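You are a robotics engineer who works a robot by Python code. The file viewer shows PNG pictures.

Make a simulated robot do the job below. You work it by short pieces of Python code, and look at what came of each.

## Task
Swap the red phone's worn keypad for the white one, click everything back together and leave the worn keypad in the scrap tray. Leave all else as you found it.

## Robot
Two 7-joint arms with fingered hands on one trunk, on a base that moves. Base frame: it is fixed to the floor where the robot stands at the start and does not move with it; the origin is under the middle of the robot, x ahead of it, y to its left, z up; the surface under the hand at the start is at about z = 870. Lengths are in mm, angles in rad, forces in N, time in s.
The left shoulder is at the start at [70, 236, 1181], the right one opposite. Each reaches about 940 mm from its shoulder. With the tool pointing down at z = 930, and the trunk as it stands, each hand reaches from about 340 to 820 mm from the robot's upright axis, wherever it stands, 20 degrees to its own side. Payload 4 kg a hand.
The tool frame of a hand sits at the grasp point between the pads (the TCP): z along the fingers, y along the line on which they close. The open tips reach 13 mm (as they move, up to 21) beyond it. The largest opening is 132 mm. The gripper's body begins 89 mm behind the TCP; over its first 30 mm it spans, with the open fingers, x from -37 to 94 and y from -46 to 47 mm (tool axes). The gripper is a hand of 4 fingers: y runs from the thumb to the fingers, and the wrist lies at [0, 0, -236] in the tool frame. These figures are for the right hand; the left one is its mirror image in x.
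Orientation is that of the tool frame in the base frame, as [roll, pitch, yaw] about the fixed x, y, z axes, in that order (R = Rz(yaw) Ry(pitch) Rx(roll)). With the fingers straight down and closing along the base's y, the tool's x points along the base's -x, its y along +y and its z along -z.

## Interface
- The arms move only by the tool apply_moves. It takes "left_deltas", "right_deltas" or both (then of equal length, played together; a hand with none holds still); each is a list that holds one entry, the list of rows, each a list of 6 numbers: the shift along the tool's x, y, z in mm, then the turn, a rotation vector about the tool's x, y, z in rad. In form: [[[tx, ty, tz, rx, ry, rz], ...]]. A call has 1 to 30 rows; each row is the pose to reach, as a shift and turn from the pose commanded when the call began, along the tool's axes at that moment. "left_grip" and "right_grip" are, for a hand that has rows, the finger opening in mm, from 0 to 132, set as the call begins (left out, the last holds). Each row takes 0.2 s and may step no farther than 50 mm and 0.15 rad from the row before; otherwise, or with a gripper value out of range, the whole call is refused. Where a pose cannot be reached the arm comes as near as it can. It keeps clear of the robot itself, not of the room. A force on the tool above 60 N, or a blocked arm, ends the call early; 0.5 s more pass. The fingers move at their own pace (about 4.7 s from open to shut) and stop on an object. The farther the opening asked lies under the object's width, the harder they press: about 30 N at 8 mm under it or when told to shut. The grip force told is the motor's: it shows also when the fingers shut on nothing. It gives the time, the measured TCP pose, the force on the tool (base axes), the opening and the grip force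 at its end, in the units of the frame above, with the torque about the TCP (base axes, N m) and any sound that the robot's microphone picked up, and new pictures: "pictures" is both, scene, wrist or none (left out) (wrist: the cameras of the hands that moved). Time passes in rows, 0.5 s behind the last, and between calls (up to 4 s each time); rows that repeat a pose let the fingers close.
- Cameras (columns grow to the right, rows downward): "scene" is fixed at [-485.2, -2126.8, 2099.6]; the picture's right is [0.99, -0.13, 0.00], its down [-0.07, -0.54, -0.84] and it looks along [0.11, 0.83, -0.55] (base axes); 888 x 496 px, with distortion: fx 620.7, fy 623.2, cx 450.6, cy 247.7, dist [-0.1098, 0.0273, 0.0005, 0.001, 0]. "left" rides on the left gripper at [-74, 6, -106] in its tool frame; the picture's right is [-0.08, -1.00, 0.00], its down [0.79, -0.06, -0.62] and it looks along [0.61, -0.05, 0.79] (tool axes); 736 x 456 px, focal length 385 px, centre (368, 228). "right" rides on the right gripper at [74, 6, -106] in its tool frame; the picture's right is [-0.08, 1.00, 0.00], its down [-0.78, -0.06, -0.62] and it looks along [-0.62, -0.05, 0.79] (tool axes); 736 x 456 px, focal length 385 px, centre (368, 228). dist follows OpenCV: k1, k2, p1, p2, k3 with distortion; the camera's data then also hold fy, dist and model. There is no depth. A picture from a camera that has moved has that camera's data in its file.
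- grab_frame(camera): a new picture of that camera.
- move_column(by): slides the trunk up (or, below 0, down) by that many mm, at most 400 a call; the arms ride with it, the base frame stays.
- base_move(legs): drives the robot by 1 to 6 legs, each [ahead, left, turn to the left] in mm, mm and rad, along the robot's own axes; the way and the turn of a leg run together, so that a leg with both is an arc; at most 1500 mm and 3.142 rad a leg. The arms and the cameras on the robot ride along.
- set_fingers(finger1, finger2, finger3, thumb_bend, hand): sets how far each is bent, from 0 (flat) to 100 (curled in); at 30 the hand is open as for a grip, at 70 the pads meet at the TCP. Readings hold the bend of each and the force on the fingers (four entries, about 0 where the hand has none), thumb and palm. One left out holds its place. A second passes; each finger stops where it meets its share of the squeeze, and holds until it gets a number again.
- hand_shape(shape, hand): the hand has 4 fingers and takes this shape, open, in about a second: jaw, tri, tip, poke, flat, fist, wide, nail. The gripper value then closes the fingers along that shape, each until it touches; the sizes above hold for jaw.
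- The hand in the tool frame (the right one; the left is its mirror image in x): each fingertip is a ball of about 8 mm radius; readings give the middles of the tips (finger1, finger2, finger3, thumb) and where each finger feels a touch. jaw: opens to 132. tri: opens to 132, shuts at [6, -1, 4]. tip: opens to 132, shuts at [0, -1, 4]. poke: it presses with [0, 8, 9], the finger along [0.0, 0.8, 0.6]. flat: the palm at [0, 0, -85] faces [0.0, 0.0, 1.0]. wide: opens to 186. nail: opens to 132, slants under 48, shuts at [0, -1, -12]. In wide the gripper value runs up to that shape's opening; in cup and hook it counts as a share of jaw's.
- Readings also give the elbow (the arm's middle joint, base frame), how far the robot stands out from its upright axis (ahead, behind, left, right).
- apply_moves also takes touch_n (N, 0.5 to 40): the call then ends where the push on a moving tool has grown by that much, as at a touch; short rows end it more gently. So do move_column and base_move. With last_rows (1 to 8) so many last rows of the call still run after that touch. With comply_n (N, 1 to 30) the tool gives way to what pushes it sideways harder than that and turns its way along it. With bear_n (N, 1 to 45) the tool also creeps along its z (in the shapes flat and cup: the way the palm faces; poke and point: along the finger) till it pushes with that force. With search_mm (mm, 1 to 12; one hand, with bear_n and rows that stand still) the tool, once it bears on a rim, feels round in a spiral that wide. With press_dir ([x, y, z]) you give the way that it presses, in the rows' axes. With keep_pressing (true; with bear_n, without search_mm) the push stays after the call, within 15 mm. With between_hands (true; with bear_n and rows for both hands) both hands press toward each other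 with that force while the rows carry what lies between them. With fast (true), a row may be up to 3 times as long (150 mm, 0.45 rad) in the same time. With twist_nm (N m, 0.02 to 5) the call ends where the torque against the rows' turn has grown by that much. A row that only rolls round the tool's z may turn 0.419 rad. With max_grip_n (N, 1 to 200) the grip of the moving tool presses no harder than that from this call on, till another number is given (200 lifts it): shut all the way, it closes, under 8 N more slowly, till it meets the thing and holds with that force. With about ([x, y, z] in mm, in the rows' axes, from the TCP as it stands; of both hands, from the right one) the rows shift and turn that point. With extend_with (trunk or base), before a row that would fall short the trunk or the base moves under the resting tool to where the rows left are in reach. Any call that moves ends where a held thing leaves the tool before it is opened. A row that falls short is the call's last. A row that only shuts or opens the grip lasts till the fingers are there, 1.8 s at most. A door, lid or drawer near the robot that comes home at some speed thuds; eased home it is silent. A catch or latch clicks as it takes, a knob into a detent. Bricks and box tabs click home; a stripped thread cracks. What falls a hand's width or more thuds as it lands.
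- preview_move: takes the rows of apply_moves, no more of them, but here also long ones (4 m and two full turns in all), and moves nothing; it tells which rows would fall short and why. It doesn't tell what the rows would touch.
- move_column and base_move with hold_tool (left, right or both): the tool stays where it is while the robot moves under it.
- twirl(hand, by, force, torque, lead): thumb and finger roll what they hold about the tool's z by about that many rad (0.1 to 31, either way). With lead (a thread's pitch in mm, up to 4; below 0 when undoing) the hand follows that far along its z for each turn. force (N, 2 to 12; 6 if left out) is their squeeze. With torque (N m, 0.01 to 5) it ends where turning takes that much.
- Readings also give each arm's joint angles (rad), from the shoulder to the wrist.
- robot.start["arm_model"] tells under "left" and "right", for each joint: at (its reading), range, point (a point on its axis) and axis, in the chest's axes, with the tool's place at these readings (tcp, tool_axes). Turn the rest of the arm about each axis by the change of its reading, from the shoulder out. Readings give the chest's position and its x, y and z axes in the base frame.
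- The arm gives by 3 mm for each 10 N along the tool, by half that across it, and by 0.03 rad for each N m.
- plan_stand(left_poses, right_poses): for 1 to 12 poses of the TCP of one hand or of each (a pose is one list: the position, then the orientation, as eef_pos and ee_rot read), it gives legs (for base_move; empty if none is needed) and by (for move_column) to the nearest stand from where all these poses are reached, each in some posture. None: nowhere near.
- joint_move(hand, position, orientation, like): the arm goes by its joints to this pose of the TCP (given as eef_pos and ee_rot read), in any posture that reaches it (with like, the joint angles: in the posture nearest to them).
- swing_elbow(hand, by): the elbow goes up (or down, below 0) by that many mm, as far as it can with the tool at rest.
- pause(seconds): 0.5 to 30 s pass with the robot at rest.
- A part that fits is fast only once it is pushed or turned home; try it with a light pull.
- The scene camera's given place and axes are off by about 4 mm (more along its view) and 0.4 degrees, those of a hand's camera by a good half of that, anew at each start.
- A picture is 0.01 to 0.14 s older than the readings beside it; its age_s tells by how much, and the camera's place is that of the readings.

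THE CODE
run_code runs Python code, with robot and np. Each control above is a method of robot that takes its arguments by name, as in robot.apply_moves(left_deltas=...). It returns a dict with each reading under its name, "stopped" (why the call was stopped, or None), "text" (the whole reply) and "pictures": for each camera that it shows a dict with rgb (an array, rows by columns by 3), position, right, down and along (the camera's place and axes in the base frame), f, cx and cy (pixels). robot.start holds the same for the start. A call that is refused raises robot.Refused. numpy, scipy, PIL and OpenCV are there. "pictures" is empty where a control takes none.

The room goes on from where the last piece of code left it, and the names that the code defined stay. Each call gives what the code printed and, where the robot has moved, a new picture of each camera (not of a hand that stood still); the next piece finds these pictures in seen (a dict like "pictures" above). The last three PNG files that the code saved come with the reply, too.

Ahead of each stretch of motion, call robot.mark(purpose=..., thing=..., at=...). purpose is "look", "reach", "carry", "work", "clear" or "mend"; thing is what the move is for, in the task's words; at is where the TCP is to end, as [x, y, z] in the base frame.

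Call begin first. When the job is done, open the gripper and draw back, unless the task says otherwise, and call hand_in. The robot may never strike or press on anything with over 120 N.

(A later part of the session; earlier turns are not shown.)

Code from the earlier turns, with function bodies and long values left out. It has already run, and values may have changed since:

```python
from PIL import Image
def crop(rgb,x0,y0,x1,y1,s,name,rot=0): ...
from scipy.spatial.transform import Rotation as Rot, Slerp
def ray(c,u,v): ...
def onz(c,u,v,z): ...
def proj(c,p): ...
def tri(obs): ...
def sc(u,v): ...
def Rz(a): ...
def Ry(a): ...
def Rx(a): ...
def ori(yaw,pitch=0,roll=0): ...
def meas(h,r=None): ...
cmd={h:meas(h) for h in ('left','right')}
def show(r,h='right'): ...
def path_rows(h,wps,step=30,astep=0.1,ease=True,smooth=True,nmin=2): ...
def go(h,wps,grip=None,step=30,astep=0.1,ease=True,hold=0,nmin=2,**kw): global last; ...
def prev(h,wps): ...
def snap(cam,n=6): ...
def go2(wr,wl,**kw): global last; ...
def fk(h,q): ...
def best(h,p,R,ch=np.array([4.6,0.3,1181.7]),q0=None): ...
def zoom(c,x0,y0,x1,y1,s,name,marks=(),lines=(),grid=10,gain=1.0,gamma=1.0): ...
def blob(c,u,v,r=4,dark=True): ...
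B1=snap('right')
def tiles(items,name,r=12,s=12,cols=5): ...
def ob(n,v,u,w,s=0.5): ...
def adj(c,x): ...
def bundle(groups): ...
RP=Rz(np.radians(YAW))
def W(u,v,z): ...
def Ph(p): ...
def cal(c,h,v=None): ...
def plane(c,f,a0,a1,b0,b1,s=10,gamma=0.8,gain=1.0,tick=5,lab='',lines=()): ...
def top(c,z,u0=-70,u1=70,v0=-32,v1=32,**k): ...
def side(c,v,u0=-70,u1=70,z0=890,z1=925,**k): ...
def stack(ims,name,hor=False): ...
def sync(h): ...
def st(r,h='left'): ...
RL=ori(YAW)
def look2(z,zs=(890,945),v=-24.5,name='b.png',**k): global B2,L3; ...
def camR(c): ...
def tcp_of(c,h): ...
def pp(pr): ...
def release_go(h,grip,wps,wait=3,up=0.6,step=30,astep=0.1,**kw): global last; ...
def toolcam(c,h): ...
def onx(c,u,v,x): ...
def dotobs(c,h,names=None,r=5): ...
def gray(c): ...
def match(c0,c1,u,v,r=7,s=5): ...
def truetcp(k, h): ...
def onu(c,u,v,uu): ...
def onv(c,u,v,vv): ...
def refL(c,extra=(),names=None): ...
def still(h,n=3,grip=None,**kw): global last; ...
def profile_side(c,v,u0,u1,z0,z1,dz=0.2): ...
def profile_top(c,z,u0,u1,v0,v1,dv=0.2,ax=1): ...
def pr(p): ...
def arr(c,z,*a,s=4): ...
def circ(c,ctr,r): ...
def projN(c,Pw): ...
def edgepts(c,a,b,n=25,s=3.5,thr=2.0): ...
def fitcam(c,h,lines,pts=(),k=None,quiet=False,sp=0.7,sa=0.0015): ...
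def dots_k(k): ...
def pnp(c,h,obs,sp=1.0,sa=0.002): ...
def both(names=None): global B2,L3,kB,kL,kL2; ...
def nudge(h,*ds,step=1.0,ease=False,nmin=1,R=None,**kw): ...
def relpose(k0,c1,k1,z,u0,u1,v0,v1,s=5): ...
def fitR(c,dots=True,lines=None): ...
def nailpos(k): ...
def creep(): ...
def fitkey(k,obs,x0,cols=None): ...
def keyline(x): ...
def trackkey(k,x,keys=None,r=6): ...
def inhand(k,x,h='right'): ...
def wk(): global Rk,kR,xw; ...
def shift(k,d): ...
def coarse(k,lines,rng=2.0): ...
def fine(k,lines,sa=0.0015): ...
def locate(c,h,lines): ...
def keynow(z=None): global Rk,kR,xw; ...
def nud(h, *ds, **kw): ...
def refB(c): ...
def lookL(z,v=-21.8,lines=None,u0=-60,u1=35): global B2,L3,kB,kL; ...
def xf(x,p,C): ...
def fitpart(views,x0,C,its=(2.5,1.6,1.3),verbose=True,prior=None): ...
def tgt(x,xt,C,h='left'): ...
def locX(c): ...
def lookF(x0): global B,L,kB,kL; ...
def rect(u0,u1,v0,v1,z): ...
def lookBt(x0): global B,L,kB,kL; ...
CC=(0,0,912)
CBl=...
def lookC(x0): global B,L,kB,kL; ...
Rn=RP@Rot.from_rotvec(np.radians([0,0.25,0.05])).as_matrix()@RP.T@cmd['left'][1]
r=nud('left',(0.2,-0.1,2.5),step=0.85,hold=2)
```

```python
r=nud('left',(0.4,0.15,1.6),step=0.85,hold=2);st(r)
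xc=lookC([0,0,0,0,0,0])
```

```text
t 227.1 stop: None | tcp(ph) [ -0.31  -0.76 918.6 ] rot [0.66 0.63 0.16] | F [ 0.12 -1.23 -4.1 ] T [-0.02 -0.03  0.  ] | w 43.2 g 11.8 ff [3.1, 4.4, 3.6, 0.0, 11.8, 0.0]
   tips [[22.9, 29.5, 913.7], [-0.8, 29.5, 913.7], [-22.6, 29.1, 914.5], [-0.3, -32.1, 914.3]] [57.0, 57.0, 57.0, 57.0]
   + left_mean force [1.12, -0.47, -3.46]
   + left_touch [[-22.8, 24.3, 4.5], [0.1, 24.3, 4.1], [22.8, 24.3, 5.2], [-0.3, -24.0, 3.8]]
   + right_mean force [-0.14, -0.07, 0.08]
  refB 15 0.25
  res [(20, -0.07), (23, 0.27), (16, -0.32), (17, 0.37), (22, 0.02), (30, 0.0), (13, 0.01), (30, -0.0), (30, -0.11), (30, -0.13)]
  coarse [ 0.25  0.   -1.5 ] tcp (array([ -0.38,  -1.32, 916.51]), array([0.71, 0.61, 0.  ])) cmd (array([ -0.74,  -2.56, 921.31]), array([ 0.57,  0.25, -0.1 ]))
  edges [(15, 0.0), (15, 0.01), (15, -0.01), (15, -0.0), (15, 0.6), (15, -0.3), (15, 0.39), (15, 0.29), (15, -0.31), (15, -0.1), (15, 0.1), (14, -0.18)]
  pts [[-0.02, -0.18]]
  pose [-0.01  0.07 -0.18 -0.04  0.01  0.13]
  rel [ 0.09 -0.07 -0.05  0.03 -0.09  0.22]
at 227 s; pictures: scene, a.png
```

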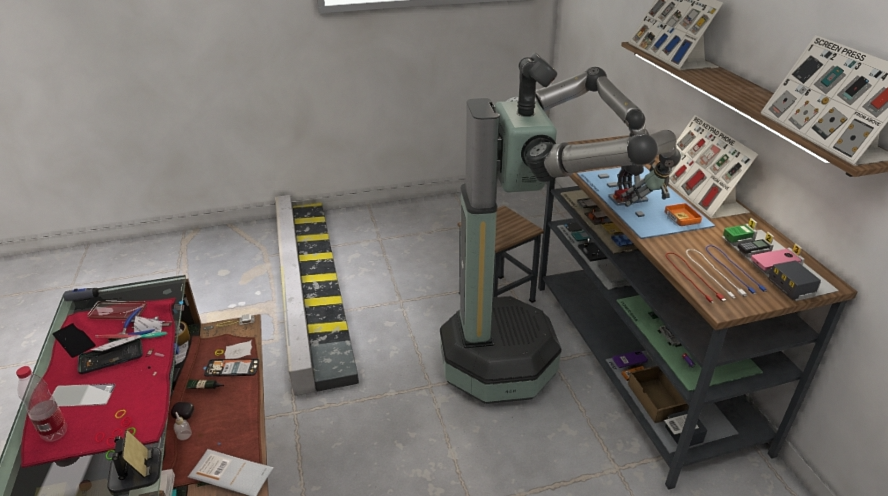

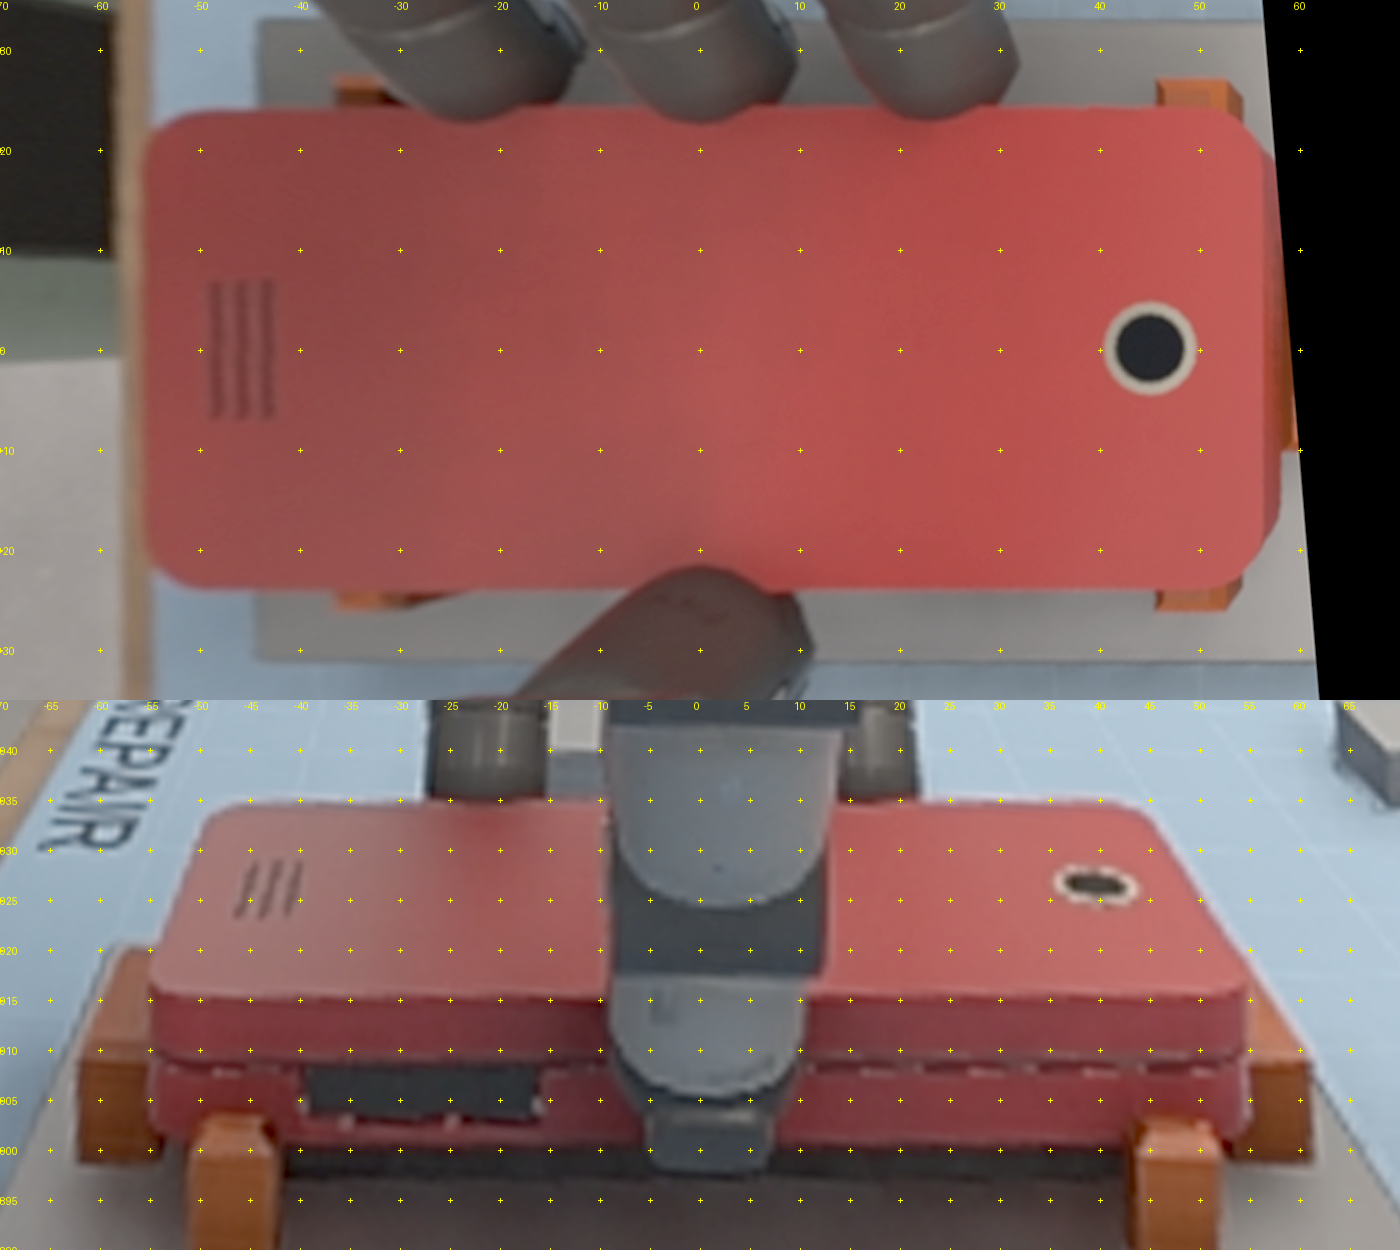

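```python
p0=Ph(cmd['left'][0]);R0c=cmd['left'][1]
wps=[(W(p0[0],p0[1],945),R0c,10),(W(-15,70,1040),RL,28)]
print(prev('left',wps)[:100])
robot.mark(purpose='clear',thing='back cover',at=[float(v) for v in W(-15,70,1040)])
r=release_go('left',110,wps,wait=3,up=-0.4);st(r)
B=snap('right',4);kB=refB(B)
pr_=np.array([1,0.05,1,1,1,0.05])
fitpart([(kB,CBl,[])],np.zeros(6),CC,prior=pr_);fitpart([(refB(B1),CBl,[])],np.zeros(6),CC,prior=pr_)
stack([side(kB,-24.1,-70,70,890,940,s=10,gamma=0.6),side(refB(B1),-24.1,-70,70,890,940,s=10,gamma=0.6)],'a.png')
print(pp(cmd['right']),Ph(np.array(robot.start['right_eef_pos'])),robot.start['right_ee_rot'],Ph(np.array(robot.start['left_eef_pos'])))
```

```text
every row is in reach
left fingertips at the last pose, as now bent (base frame): [[506.0, 100.0, 10
t 231.8 stop: None | tcp(ph) [ -13.1    71.86 1038.7 ] rot [0.03 0.34 0.16] | F [ 0.81 -0.02  0.2 ] T [0.01 0.07 0.01] | w 109.1 g 0.0 ff [0.0, 0.0, 0.1, 0.1, 0.0, 0.0]
   tips [[9.8, 134.5, 1033.6], [-13.7, 135.0, 1032.5], [-37.1, 134.8, 1034.3], [-12.9, 6.4, 1034.4]] [37.0, 37.0, 37.0, 37.0]
  refB 16 0.22
  edges [(15, -0.01), (15, -0.1), (15, 0.0), (15, -0.1), (15, 0.3), (15, -0.4)]
  pts []
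  pose [-0.28 -0.   -0.13 -0.06 -0.05 -0.  ]
  refB 17 0.08
  edges [(15, -0.0), (15, -0.1), (15, 0.0), (15, -0.1), (15, 0.31), (15, -0.39)]
  pts []
  pose [-0.2  -0.   -0.1  -0.05  0.05 -0.  ]
  refB 17 0.08
(array([  -7., -143.,  957.]), array([ 17.25, -17.27,  88.74])) [  54.45 -257.03 1033.7 ] [-3.141, -0.001, -3.141] [  38.72  199.79 1129.6 ]
at 232 s; pictures: scene, left, a.png
```

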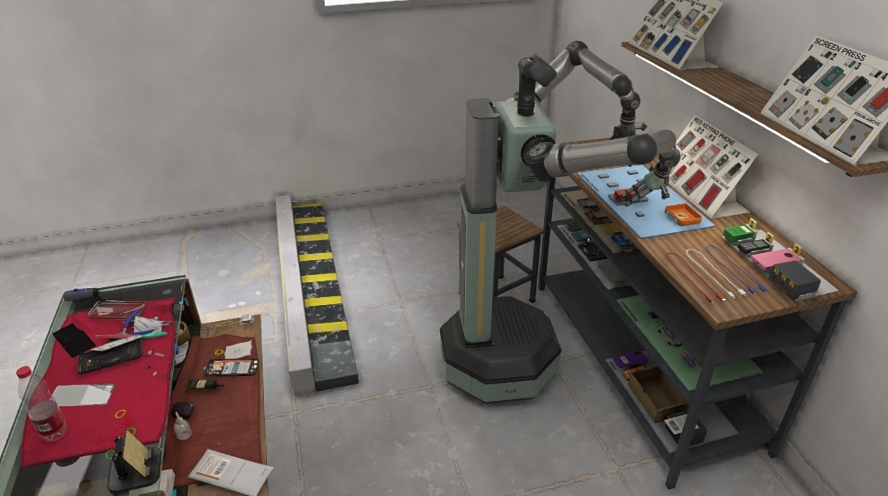

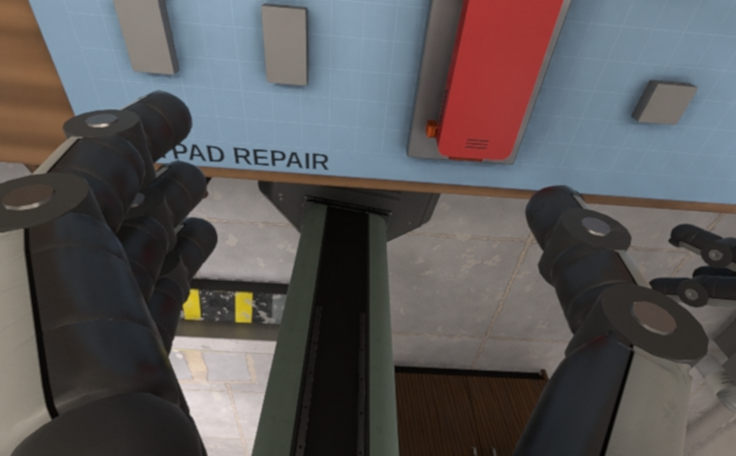

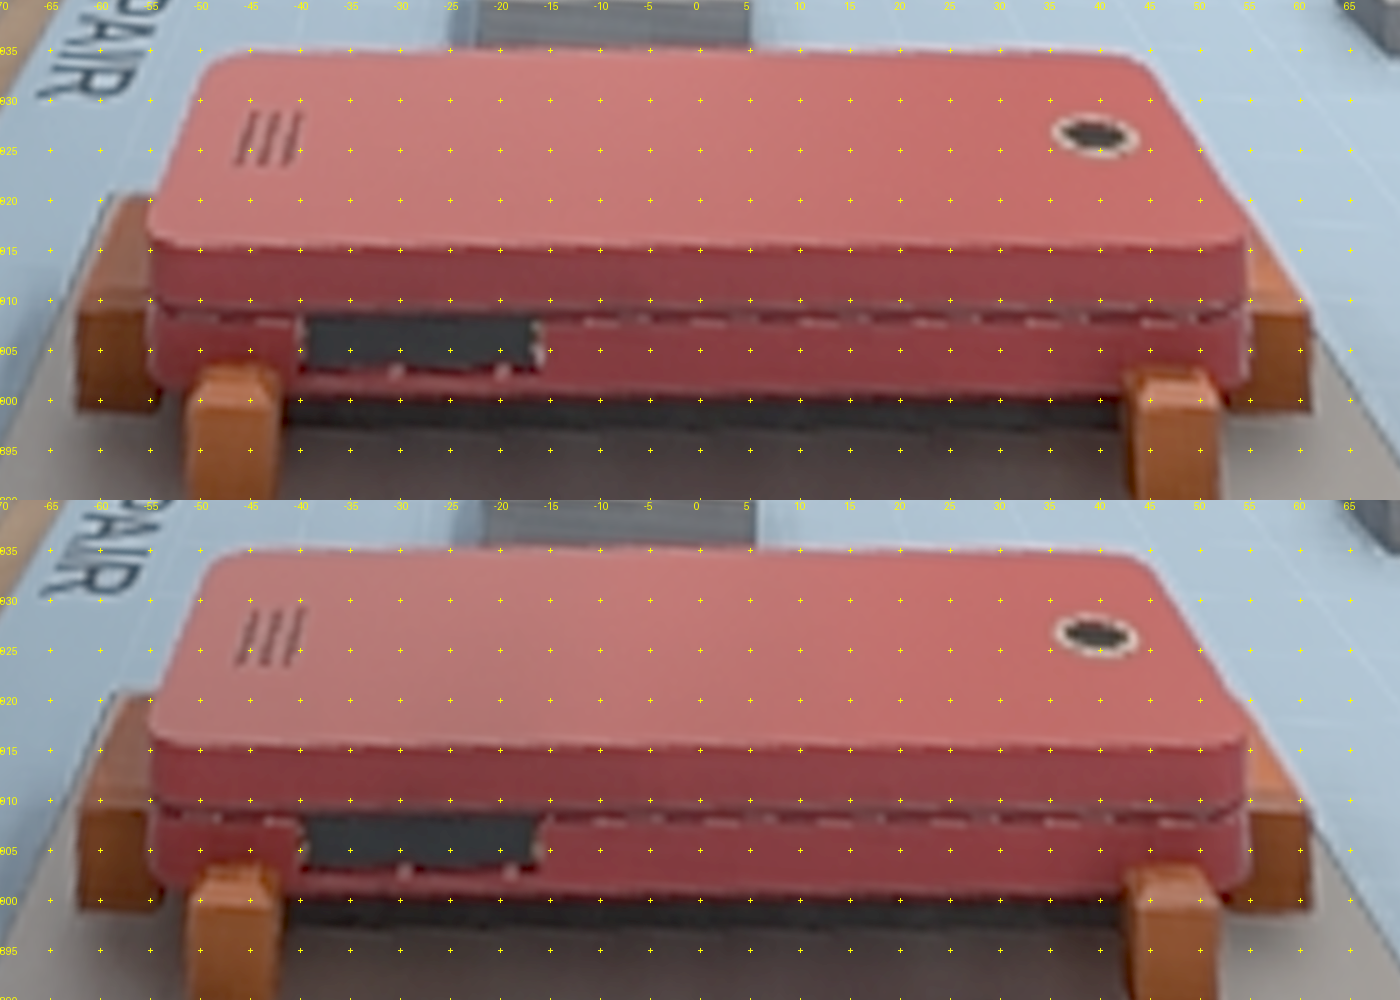

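```python
wps=[(W(10,-200,1045),cmd['right'][1],22)]
t=prev('right',wps);print(t[:300])
if t.startswith('every row'):
    robot.mark(purpose='clear',thing='red phone',at=[float(v) for v in wps[0][0]])
    r=go('right',wps);st(r,'right')
S=snap('scene',4);B=snap('right',3)
S0=robot.start['pictures']['scene']['rgb']
ims=[Image.fromarray(np.asarray(a).astype(np.uint8)).crop((560,100,870,330)).resize((930,690),Image.LANCZOS) for a in (S0,S['rgb'])]
stack(ims,'a.png',hor=True)
```

```text
every row is in reach
right fingertips at the last pose, as now bent (base frame): [[453.0, -237.0, 1045.0], [477.0, -206.0, 1038.0], [448.0, -195.0, 1062.0], [625.0, -186.0, 1040.0]]
t 233.6 stop: None | tcp(ph) [   9.45 -199.39 1043.2 ] rot [ 17.33 -17.52  88.31] | F [-0.08  0.11  0.1 ] T [ 0.01 -0.01  0.02] | w 132.0 g 0.0 ff [0.1, 0.1, 0.0, 0.0, 0.1, 0.0]
   tips [[-93.0, -225.0, 1045.7], [-64.3, -196.6, 1039.2], [-91.5, -181.8, 1061.7], [84.9, -198.3, 1040.4]] [1.0, 30.0, 1.0, 30.0]
at 234 s; pictures: scene, right, a.png
```

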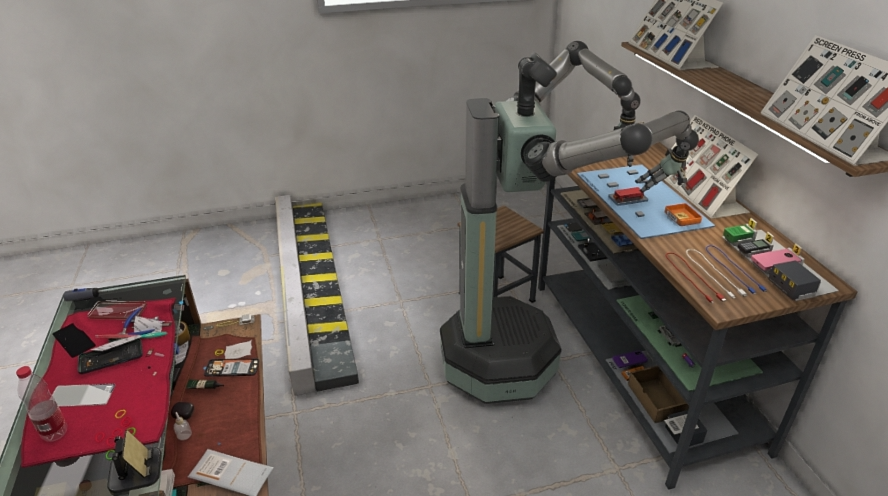

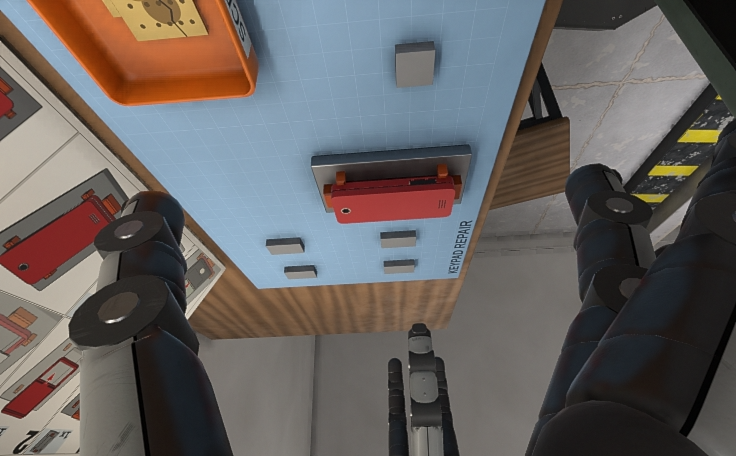

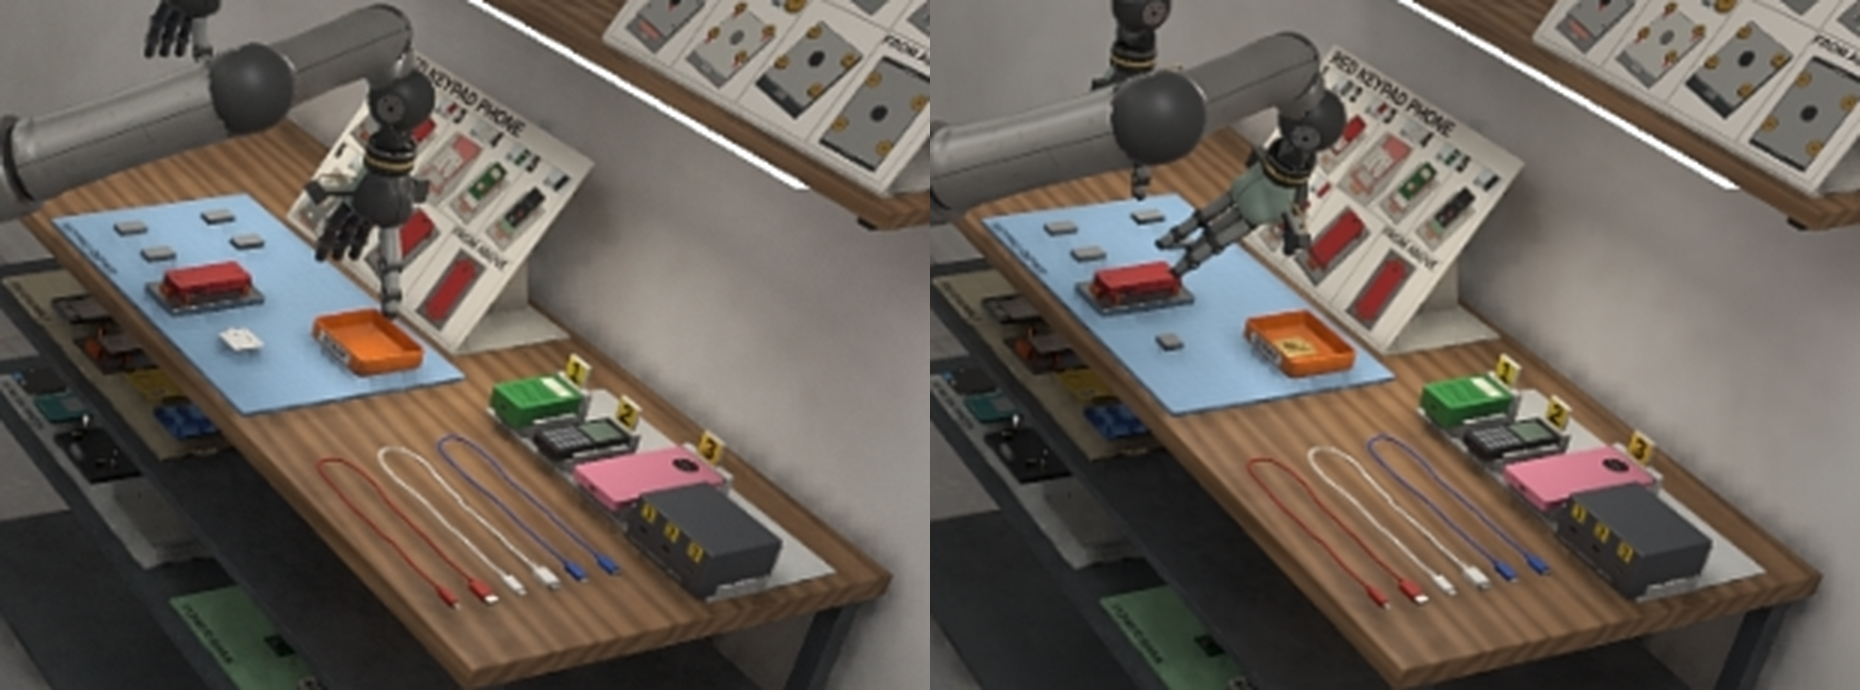

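Request:
hand_in()

```text
Handed in.
```

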